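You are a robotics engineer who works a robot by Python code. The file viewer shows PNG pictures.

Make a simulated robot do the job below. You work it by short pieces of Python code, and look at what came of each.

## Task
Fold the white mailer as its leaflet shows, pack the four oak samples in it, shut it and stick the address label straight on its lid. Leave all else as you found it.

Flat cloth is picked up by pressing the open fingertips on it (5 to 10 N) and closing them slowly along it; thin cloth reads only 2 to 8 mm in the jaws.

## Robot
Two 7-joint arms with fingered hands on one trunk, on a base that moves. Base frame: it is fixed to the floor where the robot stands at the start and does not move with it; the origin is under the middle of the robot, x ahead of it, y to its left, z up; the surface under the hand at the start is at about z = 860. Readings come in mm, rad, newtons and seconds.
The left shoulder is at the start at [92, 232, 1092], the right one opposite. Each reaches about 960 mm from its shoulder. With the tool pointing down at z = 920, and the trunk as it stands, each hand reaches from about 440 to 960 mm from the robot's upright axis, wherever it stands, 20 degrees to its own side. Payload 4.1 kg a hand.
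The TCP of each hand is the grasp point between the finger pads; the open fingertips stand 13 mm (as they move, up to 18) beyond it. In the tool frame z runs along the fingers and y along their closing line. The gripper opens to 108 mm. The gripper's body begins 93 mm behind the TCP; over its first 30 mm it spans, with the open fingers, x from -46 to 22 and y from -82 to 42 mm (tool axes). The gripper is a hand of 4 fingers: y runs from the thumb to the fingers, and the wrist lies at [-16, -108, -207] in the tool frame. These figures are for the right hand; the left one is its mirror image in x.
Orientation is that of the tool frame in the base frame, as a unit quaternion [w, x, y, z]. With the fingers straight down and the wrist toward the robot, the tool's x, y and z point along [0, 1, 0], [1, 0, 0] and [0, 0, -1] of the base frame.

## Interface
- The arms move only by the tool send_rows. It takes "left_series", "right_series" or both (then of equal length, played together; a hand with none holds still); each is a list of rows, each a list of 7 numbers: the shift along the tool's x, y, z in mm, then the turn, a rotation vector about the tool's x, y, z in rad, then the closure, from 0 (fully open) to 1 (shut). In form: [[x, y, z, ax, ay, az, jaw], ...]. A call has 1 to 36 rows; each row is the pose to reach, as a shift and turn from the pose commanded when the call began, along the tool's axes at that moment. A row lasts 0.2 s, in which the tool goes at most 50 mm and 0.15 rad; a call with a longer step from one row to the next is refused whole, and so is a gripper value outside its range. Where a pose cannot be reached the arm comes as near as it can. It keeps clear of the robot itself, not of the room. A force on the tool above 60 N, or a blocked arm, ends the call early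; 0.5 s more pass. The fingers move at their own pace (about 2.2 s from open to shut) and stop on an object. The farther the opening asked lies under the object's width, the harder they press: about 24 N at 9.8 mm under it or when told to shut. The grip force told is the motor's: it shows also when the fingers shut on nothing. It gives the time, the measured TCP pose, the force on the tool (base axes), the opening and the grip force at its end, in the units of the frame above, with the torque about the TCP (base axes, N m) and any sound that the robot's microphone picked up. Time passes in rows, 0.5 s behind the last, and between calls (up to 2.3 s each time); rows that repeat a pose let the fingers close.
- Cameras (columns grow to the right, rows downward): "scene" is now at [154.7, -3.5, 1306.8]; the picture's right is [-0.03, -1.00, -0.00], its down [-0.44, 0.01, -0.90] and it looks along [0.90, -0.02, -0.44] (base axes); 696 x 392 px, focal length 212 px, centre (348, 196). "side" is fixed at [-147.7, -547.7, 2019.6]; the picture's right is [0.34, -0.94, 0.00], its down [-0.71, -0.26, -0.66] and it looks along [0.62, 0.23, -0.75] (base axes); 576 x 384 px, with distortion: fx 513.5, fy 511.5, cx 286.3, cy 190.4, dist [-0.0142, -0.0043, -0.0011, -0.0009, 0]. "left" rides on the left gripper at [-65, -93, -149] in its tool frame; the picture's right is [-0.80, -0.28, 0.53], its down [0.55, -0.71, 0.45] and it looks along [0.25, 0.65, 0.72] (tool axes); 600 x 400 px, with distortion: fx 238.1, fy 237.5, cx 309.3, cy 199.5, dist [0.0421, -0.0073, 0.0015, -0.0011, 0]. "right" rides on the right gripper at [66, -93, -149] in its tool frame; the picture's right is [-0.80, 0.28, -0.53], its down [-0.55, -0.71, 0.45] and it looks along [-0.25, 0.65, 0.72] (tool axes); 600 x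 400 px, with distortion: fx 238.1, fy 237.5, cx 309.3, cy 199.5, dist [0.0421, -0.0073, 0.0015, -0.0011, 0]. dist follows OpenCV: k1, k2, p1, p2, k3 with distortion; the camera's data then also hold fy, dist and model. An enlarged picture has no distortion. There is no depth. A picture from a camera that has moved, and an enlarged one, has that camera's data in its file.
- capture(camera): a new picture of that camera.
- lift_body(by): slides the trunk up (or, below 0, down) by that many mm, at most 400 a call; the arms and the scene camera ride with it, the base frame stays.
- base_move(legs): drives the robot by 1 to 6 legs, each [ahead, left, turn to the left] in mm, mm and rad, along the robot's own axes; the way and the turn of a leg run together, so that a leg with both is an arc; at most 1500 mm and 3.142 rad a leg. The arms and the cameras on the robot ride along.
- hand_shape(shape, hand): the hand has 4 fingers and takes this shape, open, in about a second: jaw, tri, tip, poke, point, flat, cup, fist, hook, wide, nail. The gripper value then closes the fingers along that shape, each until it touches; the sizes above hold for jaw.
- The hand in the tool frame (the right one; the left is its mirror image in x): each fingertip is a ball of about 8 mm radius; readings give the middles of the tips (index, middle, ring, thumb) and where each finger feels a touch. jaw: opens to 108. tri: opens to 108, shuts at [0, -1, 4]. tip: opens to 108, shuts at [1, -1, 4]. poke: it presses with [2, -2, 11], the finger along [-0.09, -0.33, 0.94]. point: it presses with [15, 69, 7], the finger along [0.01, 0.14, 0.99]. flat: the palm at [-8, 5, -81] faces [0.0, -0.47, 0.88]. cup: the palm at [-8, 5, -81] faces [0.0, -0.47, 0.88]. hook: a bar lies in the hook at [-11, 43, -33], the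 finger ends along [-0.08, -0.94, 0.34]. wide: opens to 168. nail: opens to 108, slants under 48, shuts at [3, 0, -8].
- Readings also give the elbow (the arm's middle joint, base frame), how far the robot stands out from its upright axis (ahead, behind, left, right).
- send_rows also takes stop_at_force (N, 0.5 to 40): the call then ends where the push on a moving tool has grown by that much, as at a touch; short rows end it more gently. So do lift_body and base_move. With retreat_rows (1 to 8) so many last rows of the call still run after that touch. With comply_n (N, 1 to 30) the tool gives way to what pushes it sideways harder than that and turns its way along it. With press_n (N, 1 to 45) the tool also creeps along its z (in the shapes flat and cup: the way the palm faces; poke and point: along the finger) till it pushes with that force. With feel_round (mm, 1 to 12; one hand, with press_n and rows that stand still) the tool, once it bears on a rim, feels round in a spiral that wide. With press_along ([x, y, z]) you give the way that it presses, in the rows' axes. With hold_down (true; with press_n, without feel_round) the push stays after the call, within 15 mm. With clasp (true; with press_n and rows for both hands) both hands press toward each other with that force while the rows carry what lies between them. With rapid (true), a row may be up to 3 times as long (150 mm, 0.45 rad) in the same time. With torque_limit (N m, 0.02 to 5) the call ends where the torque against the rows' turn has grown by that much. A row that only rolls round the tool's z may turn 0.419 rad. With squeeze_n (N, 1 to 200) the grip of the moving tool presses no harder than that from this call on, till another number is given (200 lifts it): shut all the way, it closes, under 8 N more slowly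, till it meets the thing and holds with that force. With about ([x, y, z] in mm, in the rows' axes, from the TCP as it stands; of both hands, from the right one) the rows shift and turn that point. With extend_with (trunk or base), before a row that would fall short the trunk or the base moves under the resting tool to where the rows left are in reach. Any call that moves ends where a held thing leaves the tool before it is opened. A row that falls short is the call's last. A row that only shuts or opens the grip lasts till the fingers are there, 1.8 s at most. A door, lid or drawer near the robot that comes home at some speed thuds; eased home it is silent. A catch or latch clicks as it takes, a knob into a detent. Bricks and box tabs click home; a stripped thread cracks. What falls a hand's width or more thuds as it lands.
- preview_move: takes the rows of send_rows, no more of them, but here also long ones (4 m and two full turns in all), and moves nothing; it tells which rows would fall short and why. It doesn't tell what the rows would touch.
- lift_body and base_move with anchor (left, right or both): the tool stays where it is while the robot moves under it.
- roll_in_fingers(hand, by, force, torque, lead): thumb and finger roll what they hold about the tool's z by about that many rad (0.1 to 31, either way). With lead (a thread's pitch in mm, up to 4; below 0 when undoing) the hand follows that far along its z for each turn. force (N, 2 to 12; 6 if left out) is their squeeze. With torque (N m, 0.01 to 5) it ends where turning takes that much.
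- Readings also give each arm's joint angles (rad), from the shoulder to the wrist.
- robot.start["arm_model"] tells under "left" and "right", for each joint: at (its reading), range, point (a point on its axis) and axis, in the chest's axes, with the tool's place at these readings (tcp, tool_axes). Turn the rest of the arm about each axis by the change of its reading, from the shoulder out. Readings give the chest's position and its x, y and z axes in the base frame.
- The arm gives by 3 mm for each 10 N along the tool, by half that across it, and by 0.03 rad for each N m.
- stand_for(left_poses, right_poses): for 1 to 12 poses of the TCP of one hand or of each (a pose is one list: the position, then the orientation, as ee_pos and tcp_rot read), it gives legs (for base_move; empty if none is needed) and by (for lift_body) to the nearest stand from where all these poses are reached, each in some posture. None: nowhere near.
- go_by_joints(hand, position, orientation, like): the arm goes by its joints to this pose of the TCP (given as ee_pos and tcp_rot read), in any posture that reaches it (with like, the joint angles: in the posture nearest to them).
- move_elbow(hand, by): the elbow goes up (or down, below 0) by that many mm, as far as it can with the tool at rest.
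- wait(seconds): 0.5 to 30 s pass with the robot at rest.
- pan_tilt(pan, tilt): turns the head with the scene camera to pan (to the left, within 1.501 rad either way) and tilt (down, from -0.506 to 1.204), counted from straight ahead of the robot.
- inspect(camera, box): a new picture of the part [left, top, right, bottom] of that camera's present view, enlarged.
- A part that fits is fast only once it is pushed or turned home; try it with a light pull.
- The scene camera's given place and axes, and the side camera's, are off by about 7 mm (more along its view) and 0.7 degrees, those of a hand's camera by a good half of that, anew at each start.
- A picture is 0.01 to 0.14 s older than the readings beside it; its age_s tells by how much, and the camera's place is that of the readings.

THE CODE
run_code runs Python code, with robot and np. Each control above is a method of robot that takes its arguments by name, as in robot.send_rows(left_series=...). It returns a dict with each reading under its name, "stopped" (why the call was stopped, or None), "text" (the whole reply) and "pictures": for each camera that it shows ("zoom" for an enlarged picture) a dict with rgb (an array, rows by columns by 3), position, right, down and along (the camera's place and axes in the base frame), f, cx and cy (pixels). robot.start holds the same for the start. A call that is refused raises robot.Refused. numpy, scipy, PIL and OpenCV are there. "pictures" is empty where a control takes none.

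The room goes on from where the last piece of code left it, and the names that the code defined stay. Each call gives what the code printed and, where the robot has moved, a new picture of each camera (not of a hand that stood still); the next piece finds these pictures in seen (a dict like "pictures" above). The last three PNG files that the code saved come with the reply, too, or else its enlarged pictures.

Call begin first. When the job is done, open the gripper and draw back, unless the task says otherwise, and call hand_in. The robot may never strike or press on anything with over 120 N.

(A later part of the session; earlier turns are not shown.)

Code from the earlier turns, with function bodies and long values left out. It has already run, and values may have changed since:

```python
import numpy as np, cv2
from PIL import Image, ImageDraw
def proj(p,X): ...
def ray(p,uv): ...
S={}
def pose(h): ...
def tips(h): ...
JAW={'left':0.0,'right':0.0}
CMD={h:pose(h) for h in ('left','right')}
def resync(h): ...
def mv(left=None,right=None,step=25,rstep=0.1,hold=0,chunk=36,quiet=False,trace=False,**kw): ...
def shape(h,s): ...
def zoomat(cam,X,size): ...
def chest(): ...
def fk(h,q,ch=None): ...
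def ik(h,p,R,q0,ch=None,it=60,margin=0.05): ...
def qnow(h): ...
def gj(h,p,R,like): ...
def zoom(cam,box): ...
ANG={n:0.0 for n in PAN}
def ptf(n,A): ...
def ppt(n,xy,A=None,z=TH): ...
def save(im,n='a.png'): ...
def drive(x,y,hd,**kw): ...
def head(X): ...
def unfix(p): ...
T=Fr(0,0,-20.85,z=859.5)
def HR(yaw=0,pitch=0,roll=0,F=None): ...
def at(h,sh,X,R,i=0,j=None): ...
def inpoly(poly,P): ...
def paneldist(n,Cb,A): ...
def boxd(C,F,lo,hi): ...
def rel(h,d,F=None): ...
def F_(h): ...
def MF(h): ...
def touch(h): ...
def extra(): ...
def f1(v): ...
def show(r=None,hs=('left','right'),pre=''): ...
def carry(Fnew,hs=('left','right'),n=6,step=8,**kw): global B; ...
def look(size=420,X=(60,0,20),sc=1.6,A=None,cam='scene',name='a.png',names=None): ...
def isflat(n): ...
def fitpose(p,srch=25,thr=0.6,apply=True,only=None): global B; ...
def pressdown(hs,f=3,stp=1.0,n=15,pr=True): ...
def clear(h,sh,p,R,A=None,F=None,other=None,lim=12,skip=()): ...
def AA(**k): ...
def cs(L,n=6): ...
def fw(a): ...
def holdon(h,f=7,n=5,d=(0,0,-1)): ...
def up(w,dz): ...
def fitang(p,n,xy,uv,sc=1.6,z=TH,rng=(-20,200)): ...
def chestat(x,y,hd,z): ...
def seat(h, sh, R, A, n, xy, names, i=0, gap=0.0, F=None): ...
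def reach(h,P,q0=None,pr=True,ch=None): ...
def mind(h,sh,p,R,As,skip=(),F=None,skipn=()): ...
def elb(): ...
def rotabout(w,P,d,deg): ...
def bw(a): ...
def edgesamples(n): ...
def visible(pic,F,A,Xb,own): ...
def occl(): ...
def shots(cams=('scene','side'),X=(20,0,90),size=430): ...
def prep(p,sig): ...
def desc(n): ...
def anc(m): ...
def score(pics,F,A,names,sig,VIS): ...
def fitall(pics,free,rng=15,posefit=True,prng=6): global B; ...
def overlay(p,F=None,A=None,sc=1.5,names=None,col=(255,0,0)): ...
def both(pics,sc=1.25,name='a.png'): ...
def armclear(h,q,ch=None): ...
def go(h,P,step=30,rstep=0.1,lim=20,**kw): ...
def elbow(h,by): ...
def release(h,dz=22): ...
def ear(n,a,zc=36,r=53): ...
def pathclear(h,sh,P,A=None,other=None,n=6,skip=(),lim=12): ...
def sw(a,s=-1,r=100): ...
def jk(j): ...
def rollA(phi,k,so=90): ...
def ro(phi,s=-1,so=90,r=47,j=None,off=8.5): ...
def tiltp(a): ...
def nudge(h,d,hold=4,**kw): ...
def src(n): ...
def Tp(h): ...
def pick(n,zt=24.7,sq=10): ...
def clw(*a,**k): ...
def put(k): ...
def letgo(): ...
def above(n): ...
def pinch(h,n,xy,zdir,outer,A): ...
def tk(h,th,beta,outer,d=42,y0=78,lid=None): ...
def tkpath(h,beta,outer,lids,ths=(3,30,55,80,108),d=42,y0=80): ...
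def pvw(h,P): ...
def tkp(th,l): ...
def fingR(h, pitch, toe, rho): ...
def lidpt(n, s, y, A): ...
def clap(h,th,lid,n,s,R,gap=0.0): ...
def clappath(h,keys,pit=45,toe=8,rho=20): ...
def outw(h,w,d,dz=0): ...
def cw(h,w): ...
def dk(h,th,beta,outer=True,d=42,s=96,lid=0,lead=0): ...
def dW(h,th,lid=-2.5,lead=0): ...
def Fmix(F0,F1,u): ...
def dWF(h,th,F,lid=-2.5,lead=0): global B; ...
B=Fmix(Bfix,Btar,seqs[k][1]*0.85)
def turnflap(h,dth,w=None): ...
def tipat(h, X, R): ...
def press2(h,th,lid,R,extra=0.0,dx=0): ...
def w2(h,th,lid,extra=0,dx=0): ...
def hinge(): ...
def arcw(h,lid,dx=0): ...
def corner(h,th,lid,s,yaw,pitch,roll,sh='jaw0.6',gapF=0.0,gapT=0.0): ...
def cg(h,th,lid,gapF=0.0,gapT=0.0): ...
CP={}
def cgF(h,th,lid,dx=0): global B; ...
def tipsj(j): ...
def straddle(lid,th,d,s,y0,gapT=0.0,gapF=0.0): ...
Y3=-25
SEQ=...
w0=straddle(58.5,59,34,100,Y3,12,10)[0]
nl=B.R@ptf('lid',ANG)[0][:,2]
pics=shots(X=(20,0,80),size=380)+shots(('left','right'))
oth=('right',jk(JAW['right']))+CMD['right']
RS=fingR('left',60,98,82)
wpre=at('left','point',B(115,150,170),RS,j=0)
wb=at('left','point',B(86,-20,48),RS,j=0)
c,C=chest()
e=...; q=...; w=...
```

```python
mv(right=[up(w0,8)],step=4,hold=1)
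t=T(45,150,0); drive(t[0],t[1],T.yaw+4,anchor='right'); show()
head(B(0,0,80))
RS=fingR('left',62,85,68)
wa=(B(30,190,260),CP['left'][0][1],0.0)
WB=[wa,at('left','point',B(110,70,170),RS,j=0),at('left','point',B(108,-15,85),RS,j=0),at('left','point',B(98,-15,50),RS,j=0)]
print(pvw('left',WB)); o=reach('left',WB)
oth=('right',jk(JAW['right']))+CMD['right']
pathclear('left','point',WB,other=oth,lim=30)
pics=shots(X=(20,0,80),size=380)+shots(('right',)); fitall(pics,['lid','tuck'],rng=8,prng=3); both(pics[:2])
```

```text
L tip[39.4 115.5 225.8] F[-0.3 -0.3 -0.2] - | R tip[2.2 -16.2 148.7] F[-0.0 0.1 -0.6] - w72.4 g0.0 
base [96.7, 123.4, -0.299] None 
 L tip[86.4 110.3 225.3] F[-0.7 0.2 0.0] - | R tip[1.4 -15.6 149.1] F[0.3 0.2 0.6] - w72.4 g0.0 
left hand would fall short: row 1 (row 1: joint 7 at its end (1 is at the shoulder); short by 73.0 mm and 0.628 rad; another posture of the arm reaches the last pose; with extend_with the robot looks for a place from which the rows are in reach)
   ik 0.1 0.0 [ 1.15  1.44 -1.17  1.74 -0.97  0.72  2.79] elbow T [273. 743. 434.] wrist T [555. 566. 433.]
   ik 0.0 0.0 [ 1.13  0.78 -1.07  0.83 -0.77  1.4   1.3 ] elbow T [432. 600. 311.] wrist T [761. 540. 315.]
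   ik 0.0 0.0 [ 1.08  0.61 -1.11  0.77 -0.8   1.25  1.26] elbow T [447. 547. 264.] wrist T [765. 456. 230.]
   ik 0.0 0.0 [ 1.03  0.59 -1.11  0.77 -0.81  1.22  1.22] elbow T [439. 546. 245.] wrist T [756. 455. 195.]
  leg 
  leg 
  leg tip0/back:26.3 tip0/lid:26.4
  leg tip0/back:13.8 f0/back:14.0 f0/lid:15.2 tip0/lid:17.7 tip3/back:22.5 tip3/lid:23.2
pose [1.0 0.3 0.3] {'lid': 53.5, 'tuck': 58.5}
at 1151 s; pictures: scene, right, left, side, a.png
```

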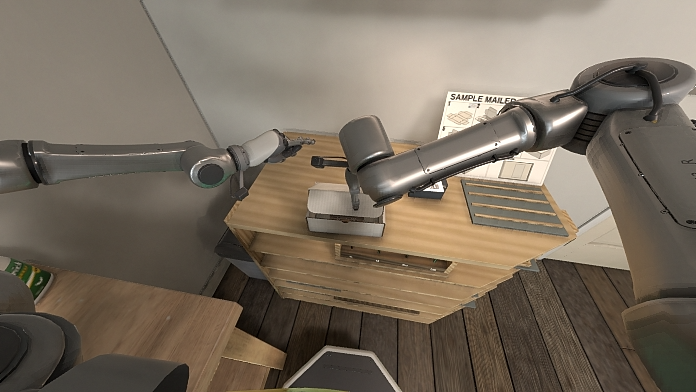

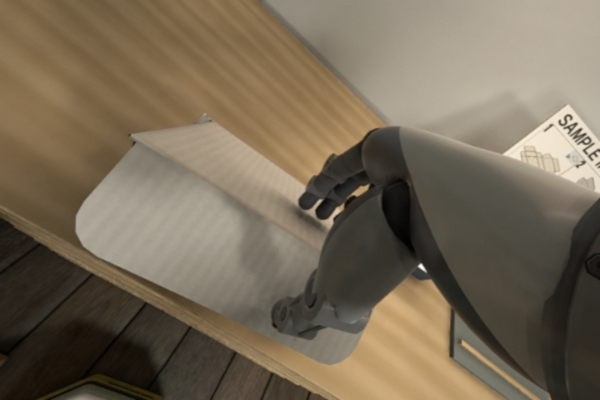

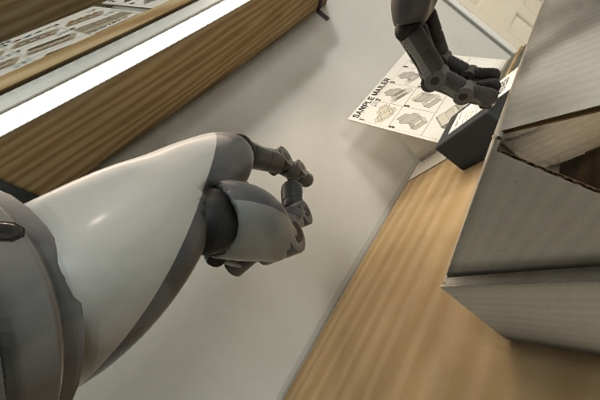

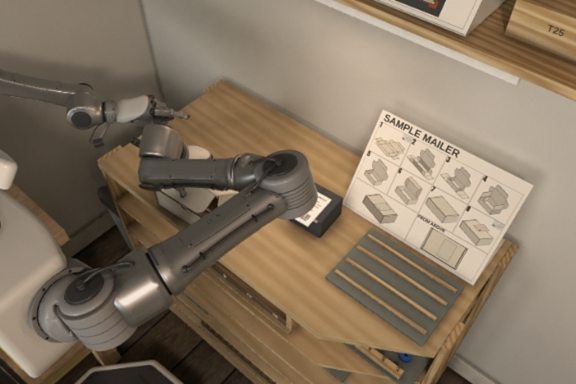

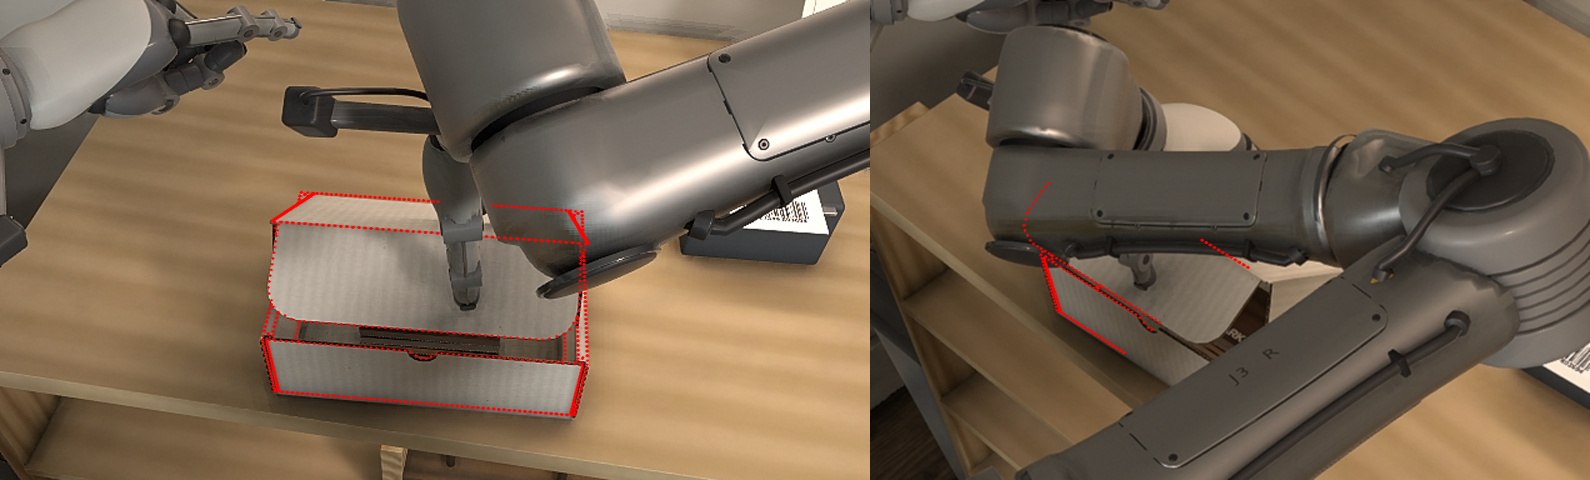

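```python
go('left',[(B(30,260,370),CMD['left'][1],0.0)])
best=None
for X,(pit,toe,rho) in ((B(70,200,330),(40,60,50)),(B(60,200,330),(50,70,60)),(B(60,200,360),(30,50,60))):
    w=at('left','point',X,fingR('left',pit,toe,rho),j=0)
    q,e,er,pts=ik('left',w[0],w[1],np.array([1.2,1.2,-1.3,1.4,-0.4,0.9,1.0]),None)
    zs=[];cl=[]
    for t in np.linspace(0,1,9):
        qq=qnow('left')*(1-t)+q*t; p,R,pts,_=fk('left',qq); zs.append(np.round(B.inv(p)).tolist()); cl.append(armclear('left',qq)[0])
    print(np.round(qnow('left'),2),np.round(q,2),round(e,1),zs[::2],round(min(cl)))
    if best is None and e<1 and min(z[2] for z in zs)>170 and min(z[1] for z in zs)>170 and min(cl)>50: best=(w,q)
print(best is not None)
```

```text
PREVIEW left hand would fall short: row 1 (row 1: joint 7 at its end (1 is at the shoulder); short by 148.0 mm and 0.017 rad; another posture of the arm reaches the last pose; with extend_with the robot looks for a place from which the rows are in reach)
left fingertips at the last pose, as now bent (base frame): [[758.0, 185.0, 1270.0], [733.0, 283.0, 1271.0], [742.0, 295.0, 1278.0], [739.0, 226.0, 1271.0]]
Traceback (most recent call last):
  File "code160", line 1, in <module>
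    go('left',[(B(30,260,370),CMD['left'][1],0.0)])
    ~~^^^^^^^^^^^^^^^^^^^^^^^^^^^^^^^^^^^^^^^^^^^^^
  File "code58", line 10, in go
    if 'every row is in reach' not in t: print('PREVIEW',t); raise RuntimeError('not reachable')
                                                             ^^^^^^^^^^^^^^^^^^^^^^^^^^^^^^^^^^^
RuntimeError: not reachable
at 1151 s; pictures: scene, side
```

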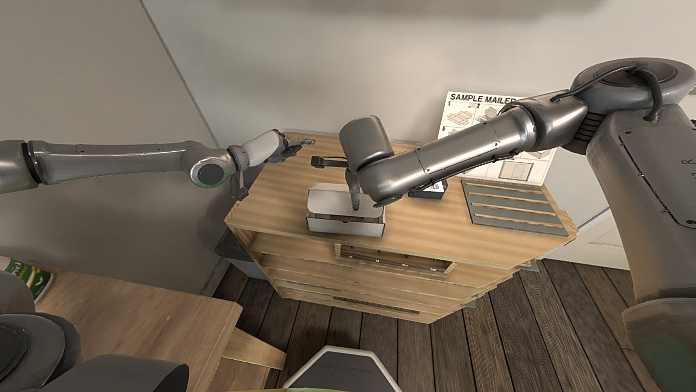

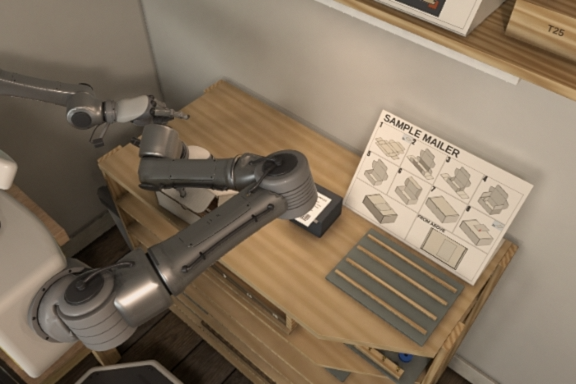

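```python
q0=qnow('left'); print(q0)
for q5,q6 in ((-0.3,0.5),(0.0,0.5),(0.3,0.5)):
    q=q0.copy(); q[0]+=0.2; q[1]+=0.05; q[4]=q5; q[5]=q6; q[6]=q0[4]+q0[6]-q5
    out=[]
    for t in np.linspace(0,1,7):
        qq=q0*(1-t)+q*t; p,R,pts,_=fk('left',qq); out.append((np.round(B.inv(p)).tolist(),cs(clear('left','point',p,R,lim=50,other=oth),1),round(armclear('left',qq)[0])))
    print(np.round(q,2),out)
```

```text
[ 1.037  1.419 -1.393  1.892 -1.587 -0.248  2.789]
[ 1.24  1.47 -1.39  1.89 -0.3   0.5   1.5 ] [([64.0, 165.0, 189.0], '', 93), ([71.0, 173.0, 193.0], '', 99), ([70.0, 176.0, 199.0], '', 105), ([63.0, 174.0, 211.0], '', 111), ([52.0, 166.0, 228.0], '', 117), ([39.0, 156.0, 254.0], '', 124), ([26.0, 144.0, 287.0], '', 130)]
[ 1.24  1.47 -1.39  1.89  0.    0.5   1.2 ] [([64.0, 165.0, 189.0], '', 93), ([73.0, 174.0, 195.0], '', 99), ([74.0, 177.0, 205.0], '', 105), ([68.0, 173.0, 220.0], '', 111), ([60.0, 165.0, 244.0], '', 117), ([51.0, 153.0, 277.0], '', 124), ([45.0, 142.0, 320.0], '', 130)]
[ 1.24  1.47 -1.39  1.89  0.3   0.5   0.9 ] [([64.0, 165.0, 189.0], '', 93), ([76.0, 175.0, 198.0], '', 99), ([77.0, 178.0, 210.0], '', 105), ([74.0, 174.0, 229.0], '', 111), ([69.0, 165.0, 258.0], '', 117), ([67.0, 155.0, 298.0], '', 124), ([69.0, 149.0, 349.0], '', 130)]
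at 1151 s; pictures: none, as the robot has not moved
```

```python
q=q0.copy(); q[0]+=0.2; q[1]+=0.0; q[4]=-0.1; q[5]=0.5; q[6]=q0[4]+q0[6]+0.1
p,R,_,_=fk('left',q); r=gj('left',p,R,q); print(r['stopped'],qnow('left'),np.round(B.inv(pose('left')[0])))
WB=[at('left','point',B(105,110,230),fingR('left',45,70,60),j=0),at('left','point',B(110,60,160),RS,j=0),at('left','point',B(108,-15,85),RS,j=0),at('left','point',B(98,-15,50),RS,j=0)]
print(pvw('left',WB)); o=reach('left',WB)
oth=('right',jk(JAW['right']))+CMD['right']
pathclear('left','point',WB,other=oth,lim=30); show()
```

```text
None [ 0.855  1.257 -0.771  1.78  -0.696  0.689  1.82 ] [ 33. 116. 303.]
every row is in reach
   ik 0.1 0.0 [ 0.91  0.95 -0.82  1.11 -0.63  1.21  1.25] elbow T [368. 666. 279.] wrist T [696. 613. 314.]
   ik 0.1 0.0 [ 1.13  0.77 -1.07  0.83 -0.77  1.38  1.31] elbow T [435. 596. 302.] wrist T [762. 531. 305.]
   ik 0.0 0.0 [ 1.08  0.61 -1.1   0.78 -0.81  1.25  1.27] elbow T [448. 549. 261.] wrist T [766. 456. 230.]
   ik 0.0 0.0 [ 1.03  0.6  -1.11  0.78 -0.81  1.23  1.23] elbow T [440. 549. 242.] wrist T [757. 456. 195.]
  leg 
  leg 
  leg tip0/back:26.3 tip0/lid:26.4
  leg tip0/back:13.8 f0/back:14.1 f0/lid:15.2 tip0/lid:17.6 tip3/back:22.7 tip3/lid:23.3
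 L tip[22.2 56.0 336.2] F[0.3 -0.2 -0.6] - | R tip[-0.0 -15.9 149.4] F[-1.2 0.6 -0.1] - w72.4 g0.1
at 1153 s; pictures: scene, left, side
```

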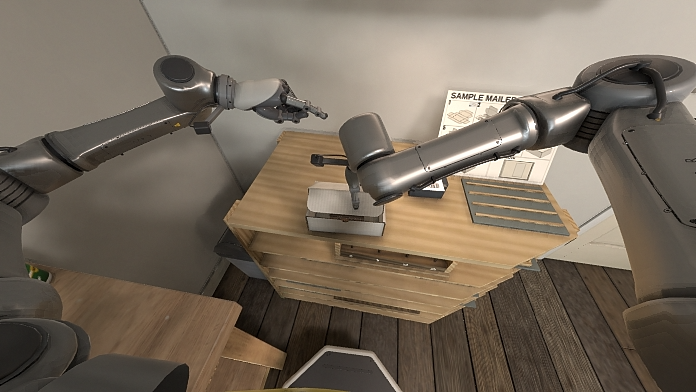

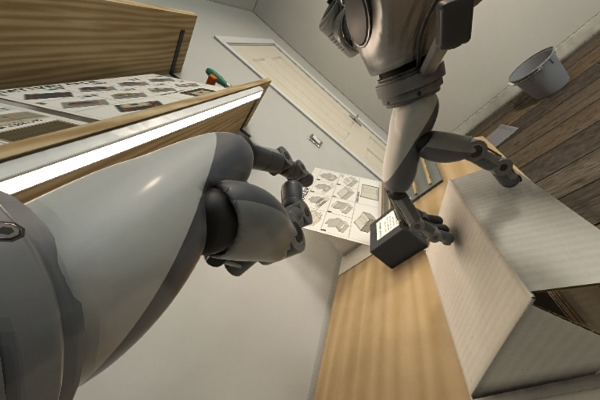

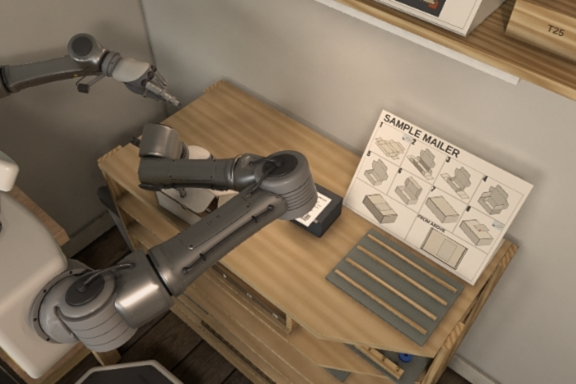

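```python
go('left',WB,step=20)
resync('left')
mv(left=[at('left','point',B(83.5,-18,50),RS,j=0)],step=2,hold=3)
print(S['left_fingertips'][0],armclear('left',qnow('left')))
resync('right')
mv(right=[straddle(54,59,34,100,Y3,6,1)[0],straddle(58,59,34,100,Y3,3,0)[0]],step=2,hold=3)
ANG['lid']=57
pics=shots(X=(20,0,80),size=380)+shots(('left','right')); fitall(pics,['lid','tuck'],rng=6,prng=3); both(pics[:2]); both(pics[2:],name='b.png')
P=[straddle(l,th,d,s,Y3,gT,gF)[0] for l,th,d,s,gT,gF in SEQ[1:]]
print(pvw('right',P)); o=reach('right',P[::2])
```

```text
L tip[98.1 -13.8 49.7] F[-0.3 0.1 -0.7] - | R tip[-0.1 -16.2 149.4] F[-0.7 -0.0 -0.2] - w72.4 g0.1 
 L tip[84.5 -15.5 49.7] F[-0.0 0.0 0.2] - | R tip[0.0 -16.2 149.4] F[-0.0 -0.2 -0.2] - w72.4 g0.0 
[-15.0, 67.7, 0.9] (148.20138921044713, 'table')
 L tip[84.6 -15.5 49.6] F[-0.1 -0.3 0.1] - | R tip[-3.8 -17.6 132.6] F[0.5 -0.2 1.9] [-, [-9.7, 39.8, 12.7], -, -] w64.2 g0.0 
pose [-1.4 -0.3 -0.2] {'lid': 58.0, 'tuck': 58.5}
every row is in reach
   ik 0.0 0.0 [ 1.57  0.65 -1.6   2.25  0.93 -1.47  2.01] elbow T [ 531. -150.  430.] wrist T [484. 182. 356.]
   ik 0.0 0.0 [ 1.54  0.59 -1.76  2.31  0.55 -1.64  2.18] elbow T [ 535. -134.  407.] wrist T [431. 177. 312.]
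   ik 0.0 0.0 [ 1.51  0.54 -1.85  2.31  0.37 -1.74  2.25] elbow T [ 536. -120.  388.] wrist T [406. 175. 280.]
at 1164 s; pictures: scene, right, left, side, a.png, b.png
```

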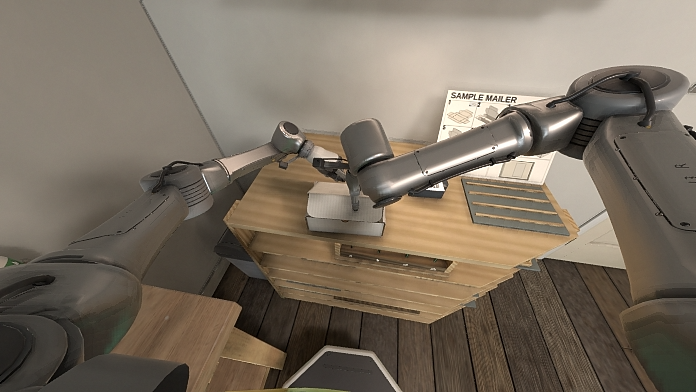

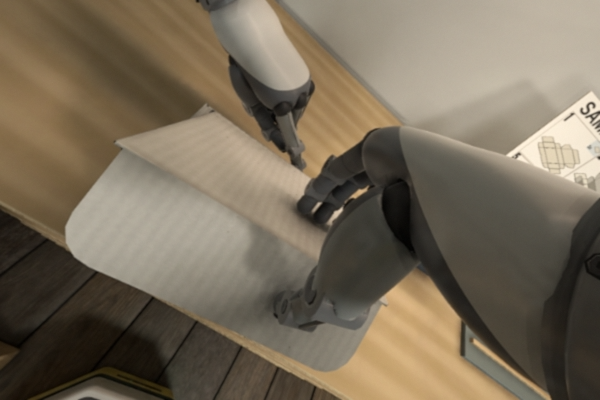

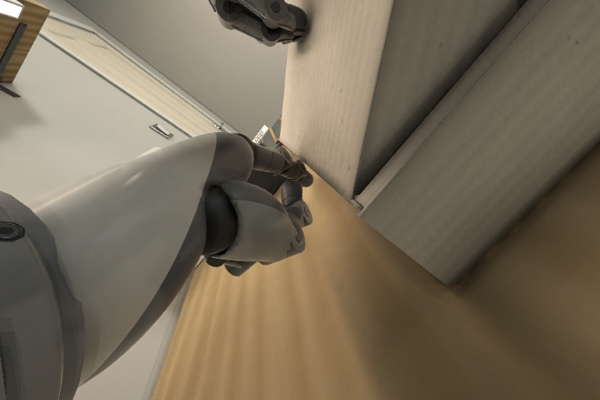

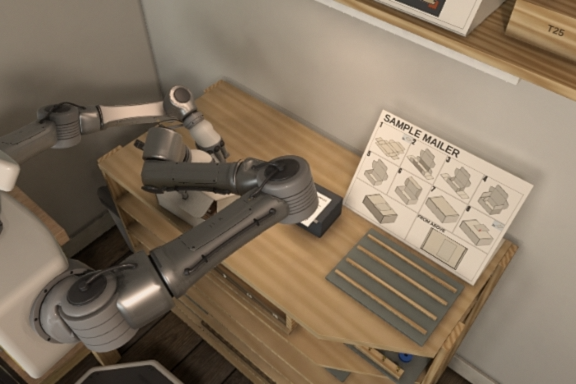

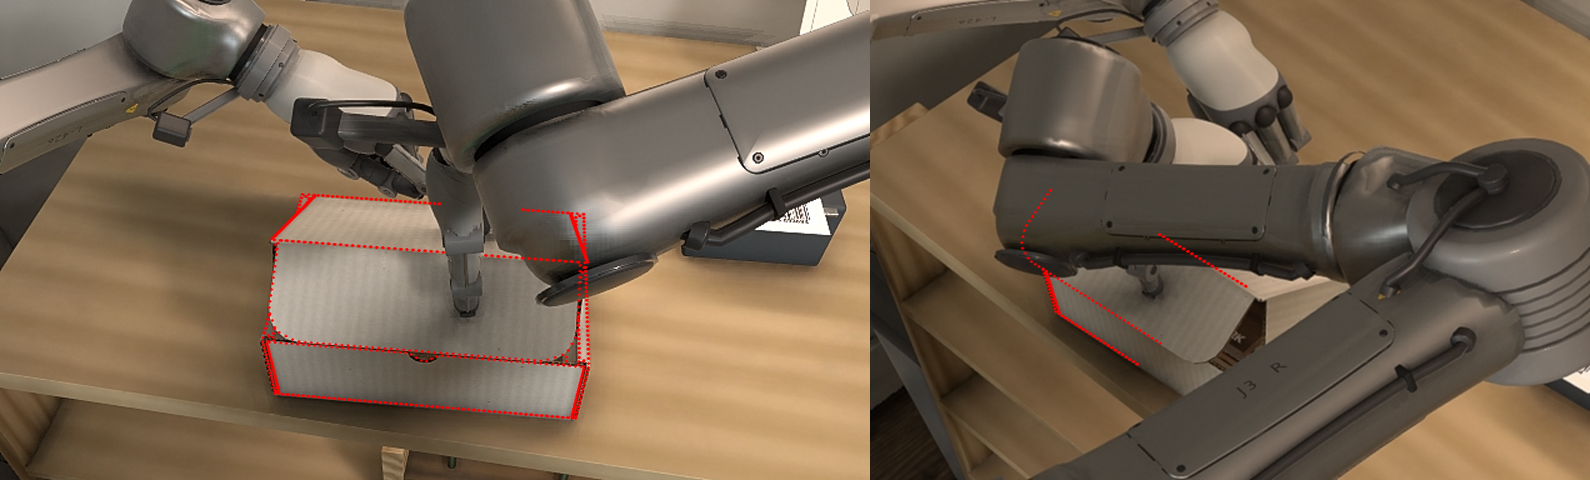

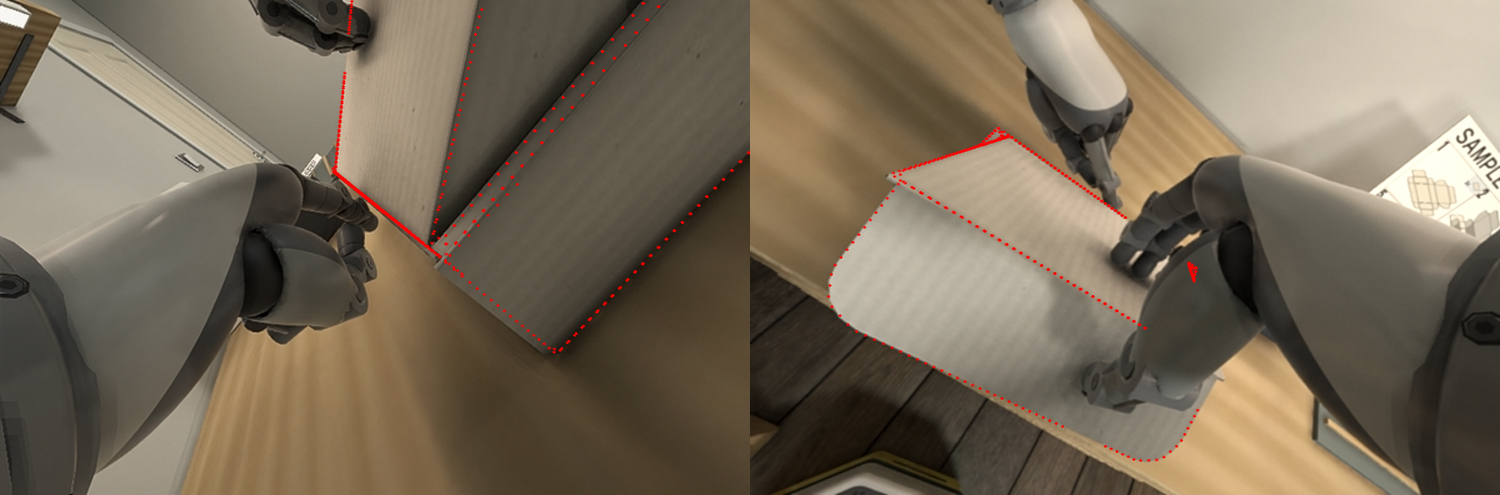

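```python
J3=0.55
def straddle2(lid,th,d,y0=Y3,gapT=0.0,gapF=0.0,j=J3):
    A=AA(lid=lid,tuck=th,dustL=90,dustR=90); t=tipsj(j); vt=t[:2].mean(0)-t[3]; L=np.hypot(vt[1],vt[2])
    Tm=ppt('tuck',(290+d,y0,-(8.0+gapT)),A)[0]
    ss=np.arange(40,145,0.25); Fs=ppt('lid',np.c_[145+ss,np.full(len(ss),y0),np.full(len(ss),-(8.8+gapF))],A)
    k=np.argmin(np.abs(np.linalg.norm(Fs-Tm,axis=1)-L)); Fg=Fs[k]; v=Fg-Tm
    pit=np.degrees(np.arctan2(v[2],v[0])+np.arctan2(vt[2],vt[1])); R=HR(0,pit)
    return (B((Tm+Fg)/2)-R@((t[:2].mean(0)+t[3])/2*[0,1,1]),R,j),A,pit,ss[k]
for l,th,d in ((58,59,36),(58,75,36),(58,90,36),(58,107,36),(63,106,34),(68,104,30),(71,102,26)):
    w,A,pit,s=straddle2(l,th,d); print(l,th,round(pit),s,np.round(B.inv(w[0]+w[1]@tipsj(J3)[3])),cs(clear('right','jaw0.5',w[0],w[1],A=A,lim=15),6))
w=CMD['right']; mv(right=[(w[0]+[0,0,8],w[1],JAW['right'])],step=3,quiet=True)
wa=straddle2(56,59,36,gapT=4,gapF=5)[0]
mv(right=[(wa[0],wa[1],J3)],step=50,hold=3)
mv(right=[straddle2(58,59,36)[0]],step=2,hold=2)
for ths in ((66,74),(82,90)):
    mv(right=[straddle2(58,th,36)[0] for th in ths],step=2,rstep=0.03,hold=2)
ANG.update(tuck=86,lid=58)
pics=shots(X=(0,0,80),size=330)+shots(('left','right')); fitall(pics,['lid','tuck'],rng=12,prng=3); both(pics[:2]); both(pics[2:],name='b.png')
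```

```text
58 59 3 118.5 [-83. -28. 142.] tip3/tuck:0.6 tip1/lid:2.2 tip0/lid:2.4 tip2/lid:5.6 f0/lid:10.3
58 75 10 115.25 [-80. -28. 132.] tip3/tuck:0.9 tip1/lid:2.6 tip0/lid:2.7 tip2/lid:5.7 f0/lid:9.3
58 90 14 109.75 [-74. -28. 124.] tip3/tuck:1.3 tip0/lid:2.8 tip1/lid:2.8 tip2/lid:5.7 f0/lid:8.6
58 107 16 100.0 [-66. -28. 117.] tip3/tuck:1.8 tip0/lid:2.8 tip1/lid:2.8 tip2/lid:5.7 f0/lid:8.4 th/tuck:13.8
63 106 18 99.25 [-69. -28. 107.] tip3/tuck:1.8 tip1/lid:2.7 tip0/lid:2.8 tip2/lid:5.7 f0/lid:8.8 th/tuck:13.4
68 104 19 97.75 [-72. -28.  99.] tip3/tuck:1.8 tip1/lid:2.5 tip0/lid:2.6 tip2/lid:5.7 f0/lid:9.4 th/tuck:12.6
71 102 17 96.75 [-74. -28.  96.] tip3/tuck:2.0 tip1/lid:2.4 tip0/lid:2.5 tip2/lid:5.7 f0/lid:10.1 th/tuck:11.9
 L tip[86.0 -15.0 49.8] F[0.1 -0.0 -0.0] - | R tip[-25.7 -15.8 153.3] F[0.7 -0.1 0.8] [[9.0, 22.0, 8.4], [-4.4, 26.1, 12.5], -, -] w38.4 g1.9 
  !! right err 9.9 0.02
 L tip[85.9 -14.9 49.7] F[-0.2 0.7 0.1] - | R tip[-20.5 -16.1 154.2] F[0.4 0.9 0.1] - w48.1 g0.2 stopped in row 1 (right hand): the held thing left the tool; the commanded pose is now the measured one
 L tip[85.8 -15.0 49.8] F[-0.3 -0.1 -0.2] - | R tip[-17.5 -15.8 142.5] F[-1.1 0.1 1.6] [-, [-6.6, 29.9, 12.3], -, [-3.0, -28.0, 9.1]] w47.6 g0.0 
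 L tip[86.9 -14.5 50.7] F[1.4 -0.0 0.0] [[-21.9, 67.0, -18.4], -, -, -] | R tip[-11.9 -16.0 140.2] F[-1.8 -0.3 1.2] [-, -, -, [-2.6, -28.0, 8.0]] w49.3 g0.0 
pose [4.3 -1.0 -0.3] {'lid': 59.5, 'tuck': 85.0}
at 1171 s; pictures: scene, right, side, a.png, b.png
```

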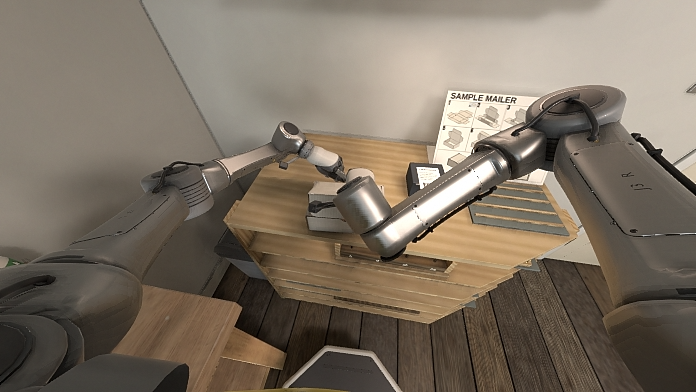

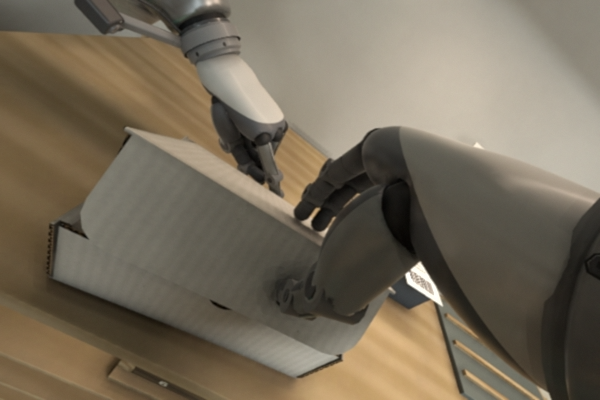

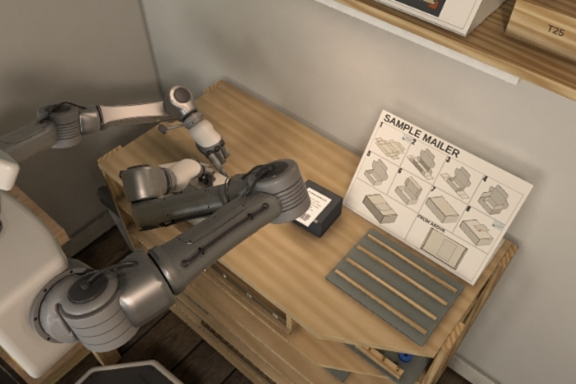

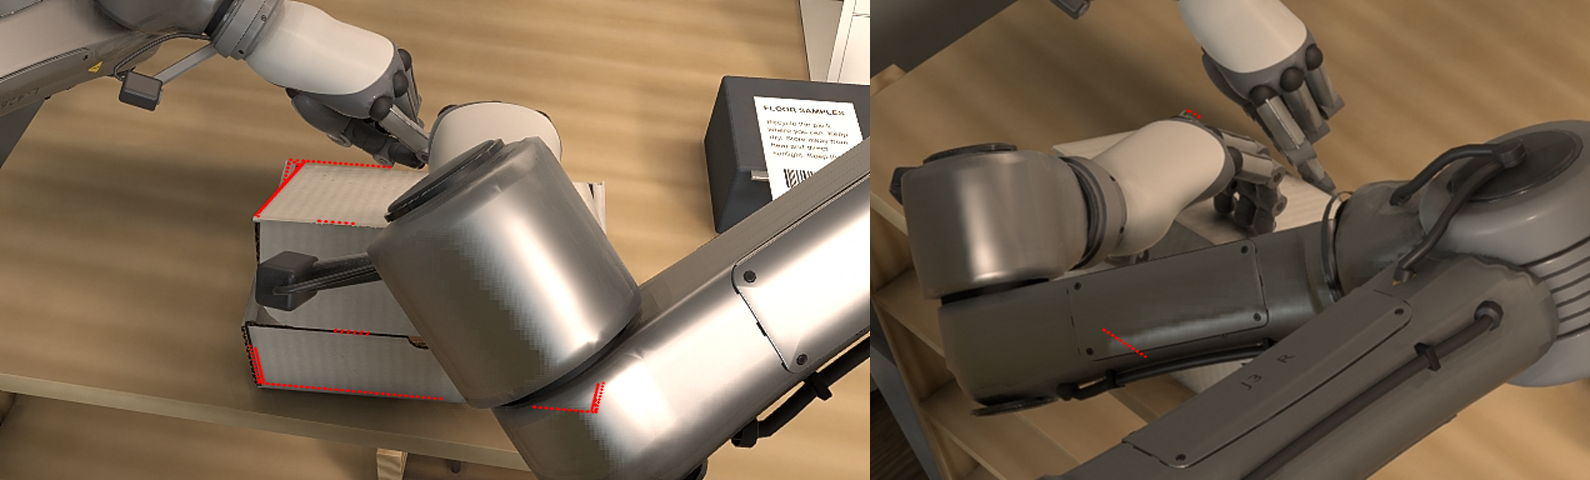

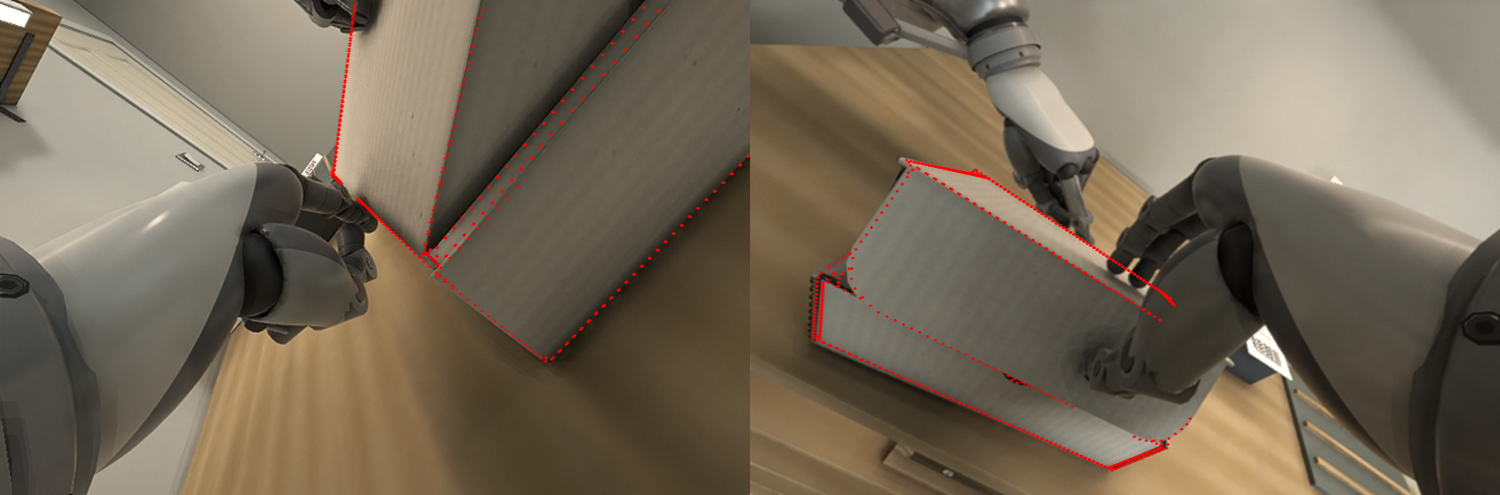

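```python
for ths in ((90,96),(101,106)):
    mv(right=[straddle2(59,th,36)[0] for th in ths],step=1.5,rstep=0.03,hold=3)
ANG.update(tuck=102,lid=60)
pics=shots(X=(0,0,80),size=330)+shots(('left','right')); fitall(pics,['lid','tuck'],rng=10,prng=2); both(pics[2:],name='a.png')
print(np.round(ppt('tuck',(357,0,0),ANG),1),np.round(ppt('front',(-145,0,2.5),ANG),1))
z1=zoomat('right',B(-72,60,75),110); z2=zoomat('scene',B(-72,70,75),110)
save(z1['rgb'],'b.png'); save(z2['rgb'],'c.png')
```

```text
L tip[82.4 -12.9 49.8] F[3.1 -0.2 -0.1] [[-22.1, 66.0, -19.6], -, -, -] | R tip[-10.6 -15.7 136.0] F[-3.4 0.5 1.6] [-, -, -, [-3.1, -27.7, 6.8]] w49.0 g0.2 
 L tip[82.5 -13.4 50.2] F[3.7 -0.1 0.0] [[-22.5, 66.1, -19.5], -, -, -] | R tip[-5.6 -16.0 133.2] F[-3.9 0.2 2.3] [-, -, -, [-3.3, -27.1, 5.9]] w49.0 g0.1 
pose [0.6 -0.2 0.4] {'lid': 60.5, 'tuck': 92.0}
[[-83.    0.   85.7]] [[-74.5   0.   71.8]]
at 1175 s; pictures: scene, right, side, a.png, b.png, c.png
```

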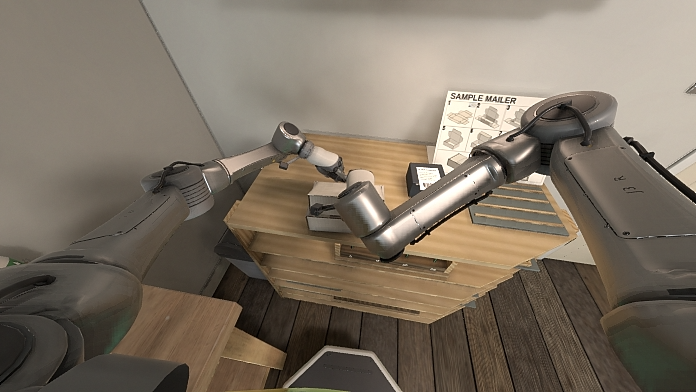

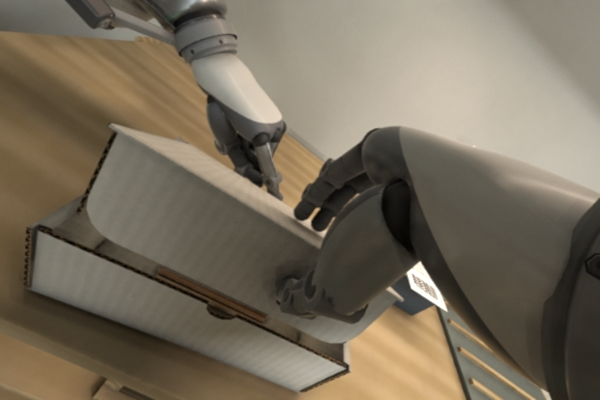

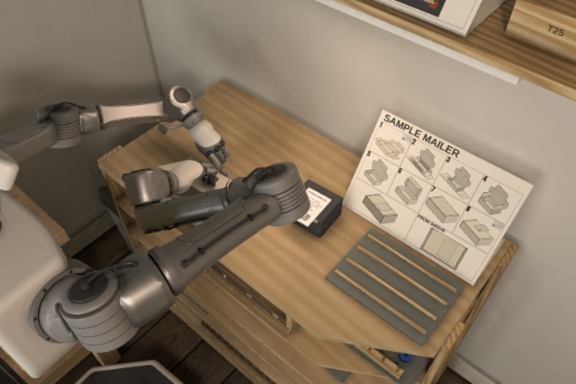

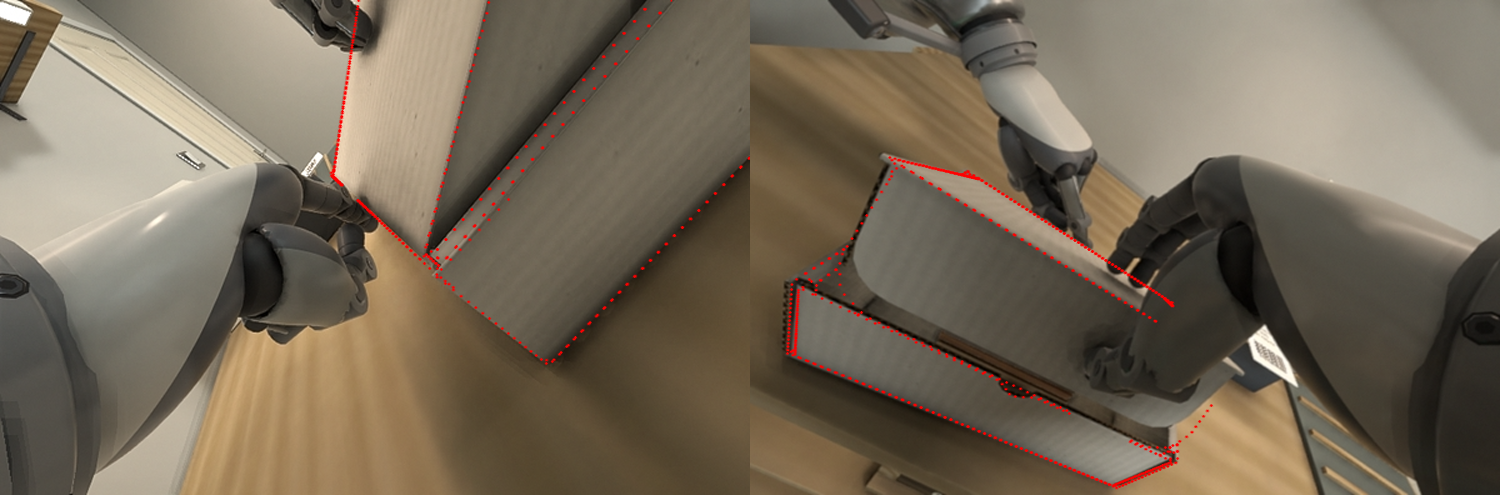

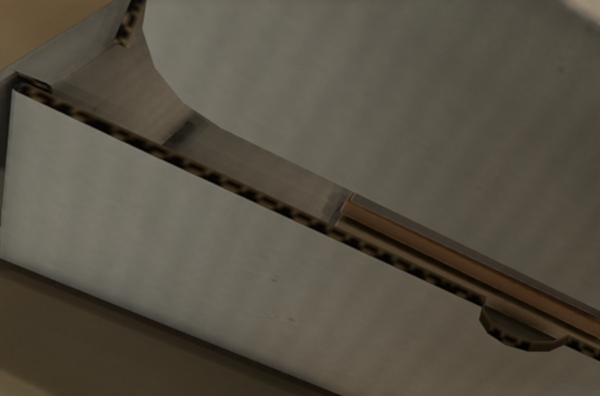

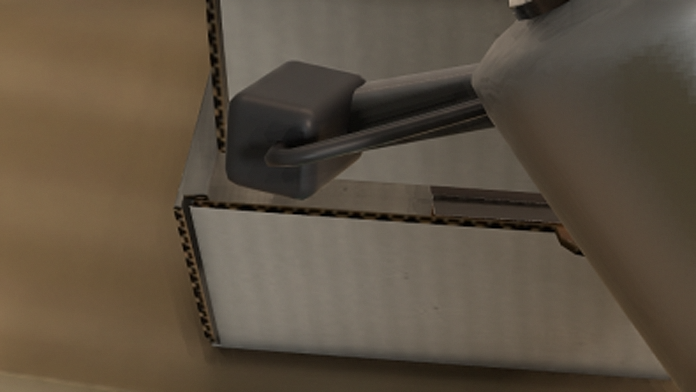

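```python
def plane_of(p,uv1,uv2):
    d=ray(p,np.array([uv1,uv2],float)); n=np.cross(d[0],d[1]); n/=np.linalg.norm(n); return B.R.T@n, B.inv(np.array(p['position']))
def line_xz(obs,y=50):
    A_=[];b_=[]
    for p,u1,u2 in obs:
        n,o=plane_of(p,u1,u2); A_.append([n[0],n[2]]); b_.append(n@o-n[1]*y)
    return np.round(np.linalg.solve(np.array(A_),np.array(b_)),1),np.round(A_,2)
print('tuck edge',line_xz([(z1,(188,104),(600,316)),(z2,(325,180),(540,192))]))
print('wall outer top',line_xz([(z1,(14,89),(480,304)),(z2,(193,207),(555,232))]))
for l in (59,60.5):
  for th in (100,103,106,109):
    e=ppt('tuck',[(357,60,0)],AA(lid=l,tuck=th)); wl=ppt('front',[(-145,60,0)],ANG)
    print(l,th,np.round(e[0],1),np.round(proj(z1,B(e))[0]),np.round(proj(z1,B(wl))[0]),np.round(proj(z2,B(e))[0]),np.round(proj(z2,B(wl))[0]))
print(np.round(B.inv(tips('right')),1))
```

```text
tuck edge (array([-54.5,  58.7]), array([[-0.86, -0.52],
       [-0.81, -0.59]]))
wall outer top (array([-66.6,  57.3]), array([[-0.88, -0.47],
       [-0.82, -0.58]]))
59 100 [-74.2  60.   85.6] [298. 180.] [274. 222.] [379. 182.] [381. 220.]
59 103 [-71.   60.   84.4] [307. 171.] [274. 222.] [382. 176.] [381. 220.]
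59 106 [-67.6  60.   83.3] [316. 162.] [274. 222.] [384. 168.] [381. 220.]
59 109 [-64.2  60.   82.4] [325. 153.] [274. 222.] [386. 161.] [381. 220.]
60.5 100 [-74.5  60.   81.7] [293. 190.] [274. 222.] [380. 192.] [381. 220.]
60.5 103 [-71.2  60.   80.5] [302. 181.] [274. 222.] [383. 185.] [381. 220.]
60.5 106 [-67.9  60.   79.5] [311. 172.] [274. 222.] [385. 177.] [381. 220.]
60.5 109 [-64.5  60.   78.7] [320. 163.] [274. 222.] [387. 169.] [381. 220.]
[[ -6.3 -15.8 133.2]
 [ -6.5 -34.1 133. ]
 [ -7.5 -51.5 135.5]
 [-68.2 -27.1 114.7]]
at 1175 s; pictures: none, as the robot has not moved
```

```python
p,R=pose('right'); cpt=B.inv(p+R@np.array([-3.3,-27.1,5.9])); print('contact',np.round(cpt,1))
for l in (59,60,61,62):
    ths=np.arange(90,115,0.25); d=[]
    for th in ths:
        Rn,t=ptf('tuck',AA(lid=l,tuck=th)); d.append(((cpt-t)@Rn)[2])
    th=ths[np.argmin(np.abs(d))]; print(l,th,np.round(ppt('tuck',(357,0,0),AA(lid=l,tuck=th))[0],1))
pl=zoom('left',[330,0,600,180]); I=Image.fromarray(pl['rgb']); d=ImageDraw.Draw(I)
for l,col in ((57,'blue'),(60.5,'red'),(64,'green')):
    uv=proj(pl,B(ppt('lid',np.c_[np.linspace(145,290,30),np.full(30,105),np.full(30,0)],AA(lid=l))))
    for u in uv: d.point([tuple(u),(u[0]+1,u[1]),(u[0],u[1]+1)],fill=col)
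uv=proj(pl,B(np.c_[np.linspace(-74,74,30),np.full(30,116),np.full(30,73.5)]))
for u in uv: d.point([tuple(u),(u[0]+1,u[1]),(u[0],u[1]+1)],fill='yellow')
save(np.array(I),'a.png')
```

```text
contact [-62.5 -27.  114.1]
59 100.75 [-73.4   0.   85.3]
60 100.5 [-73.9   0.   82.8]
61 100.5 [-74.1   0.   80.2]
62 100.25 [-74.5   0.   77.7]
at 1175 s; pictures: a.png
```

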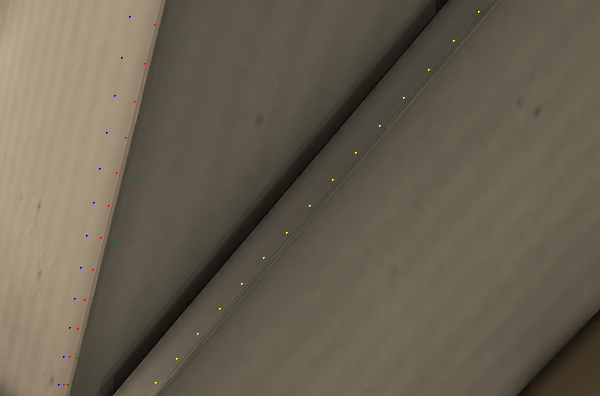

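```python
ANG.update(lid=60.5,tuck=103)
w=CMD['right']; w=(w[0]+B.R@np.array([2.5,0,-0.6]),w[1],J3)
mv(right=[w],step=1,hold=2)
HG=hinge()
for dl in (3,6,9):
    o=rotabout(w,HG[0],HG[1],dl)
    r=mv(right=[(o[0],o[1],J3)],step=1.5,rstep=0.02,hold=2,stop_at_force=5)
    if r['stopped']: break
print(np.round(B.inv(tips('right')),1))
z1=zoomat('right',B(-72,40,75),150); z2=zoomat('scene',B(-72,50,75),150)
save(z1['rgb'],'b.png'); save(z2['rgb'],'c.png')
```

```text
L tip[82.8 -13.6 49.9] F[4.0 0.1 -0.5] [[-22.2, 66.3, -19.9], -, -, -] | R tip[-4.6 -15.8 131.5] F[-4.0 0.6 2.6] [-, -, -, [-2.9, -27.0, 5.6]] w49.1 g0.0 
 L tip[82.0 -15.1 50.0] F[3.0 -0.0 0.3] [[-21.8, 67.1, -19.0], -, -, -] | R tip[-8.4 -15.7 127.8] F[-3.2 0.3 2.3] [-, -, -, [-4.1, -26.7, 6.3]] w48.7 g0.1 
 L tip[82.5 -14.1 49.7] F[3.3 0.0 -0.3] [[-21.7, 67.2, -20.2], -, -, -] | R tip[-9.5 -15.1 126.0] F[-2.1 0.3 2.5] [[8.4, 26.2, 9.6], [-9.2, 27.2, 9.6], -, [-3.2, -27.1, 6.5]] w50.5 g0.1 
 L tip[82.3 -14.0 49.5] F[3.1 0.4 -0.5] [[-21.6, 66.7, -18.6], -, -, -] | R tip[-11.5 -16.1 119.8] F[-2.4 -0.0 2.2] [[7.7, 27.1, 8.7], [-8.1, 29.4, 10.5], -, [-3.0, -25.3, 6.1]] w48.4 g0.1 
[[-11.5 -16.1 119.8]
 [-11.7 -34.4 119.3]
 [-13.  -51.8 121.8]
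 [-69.4 -27.   92.7]]
at 1182 s; pictures: scene, right, side, b.png, c.png
```

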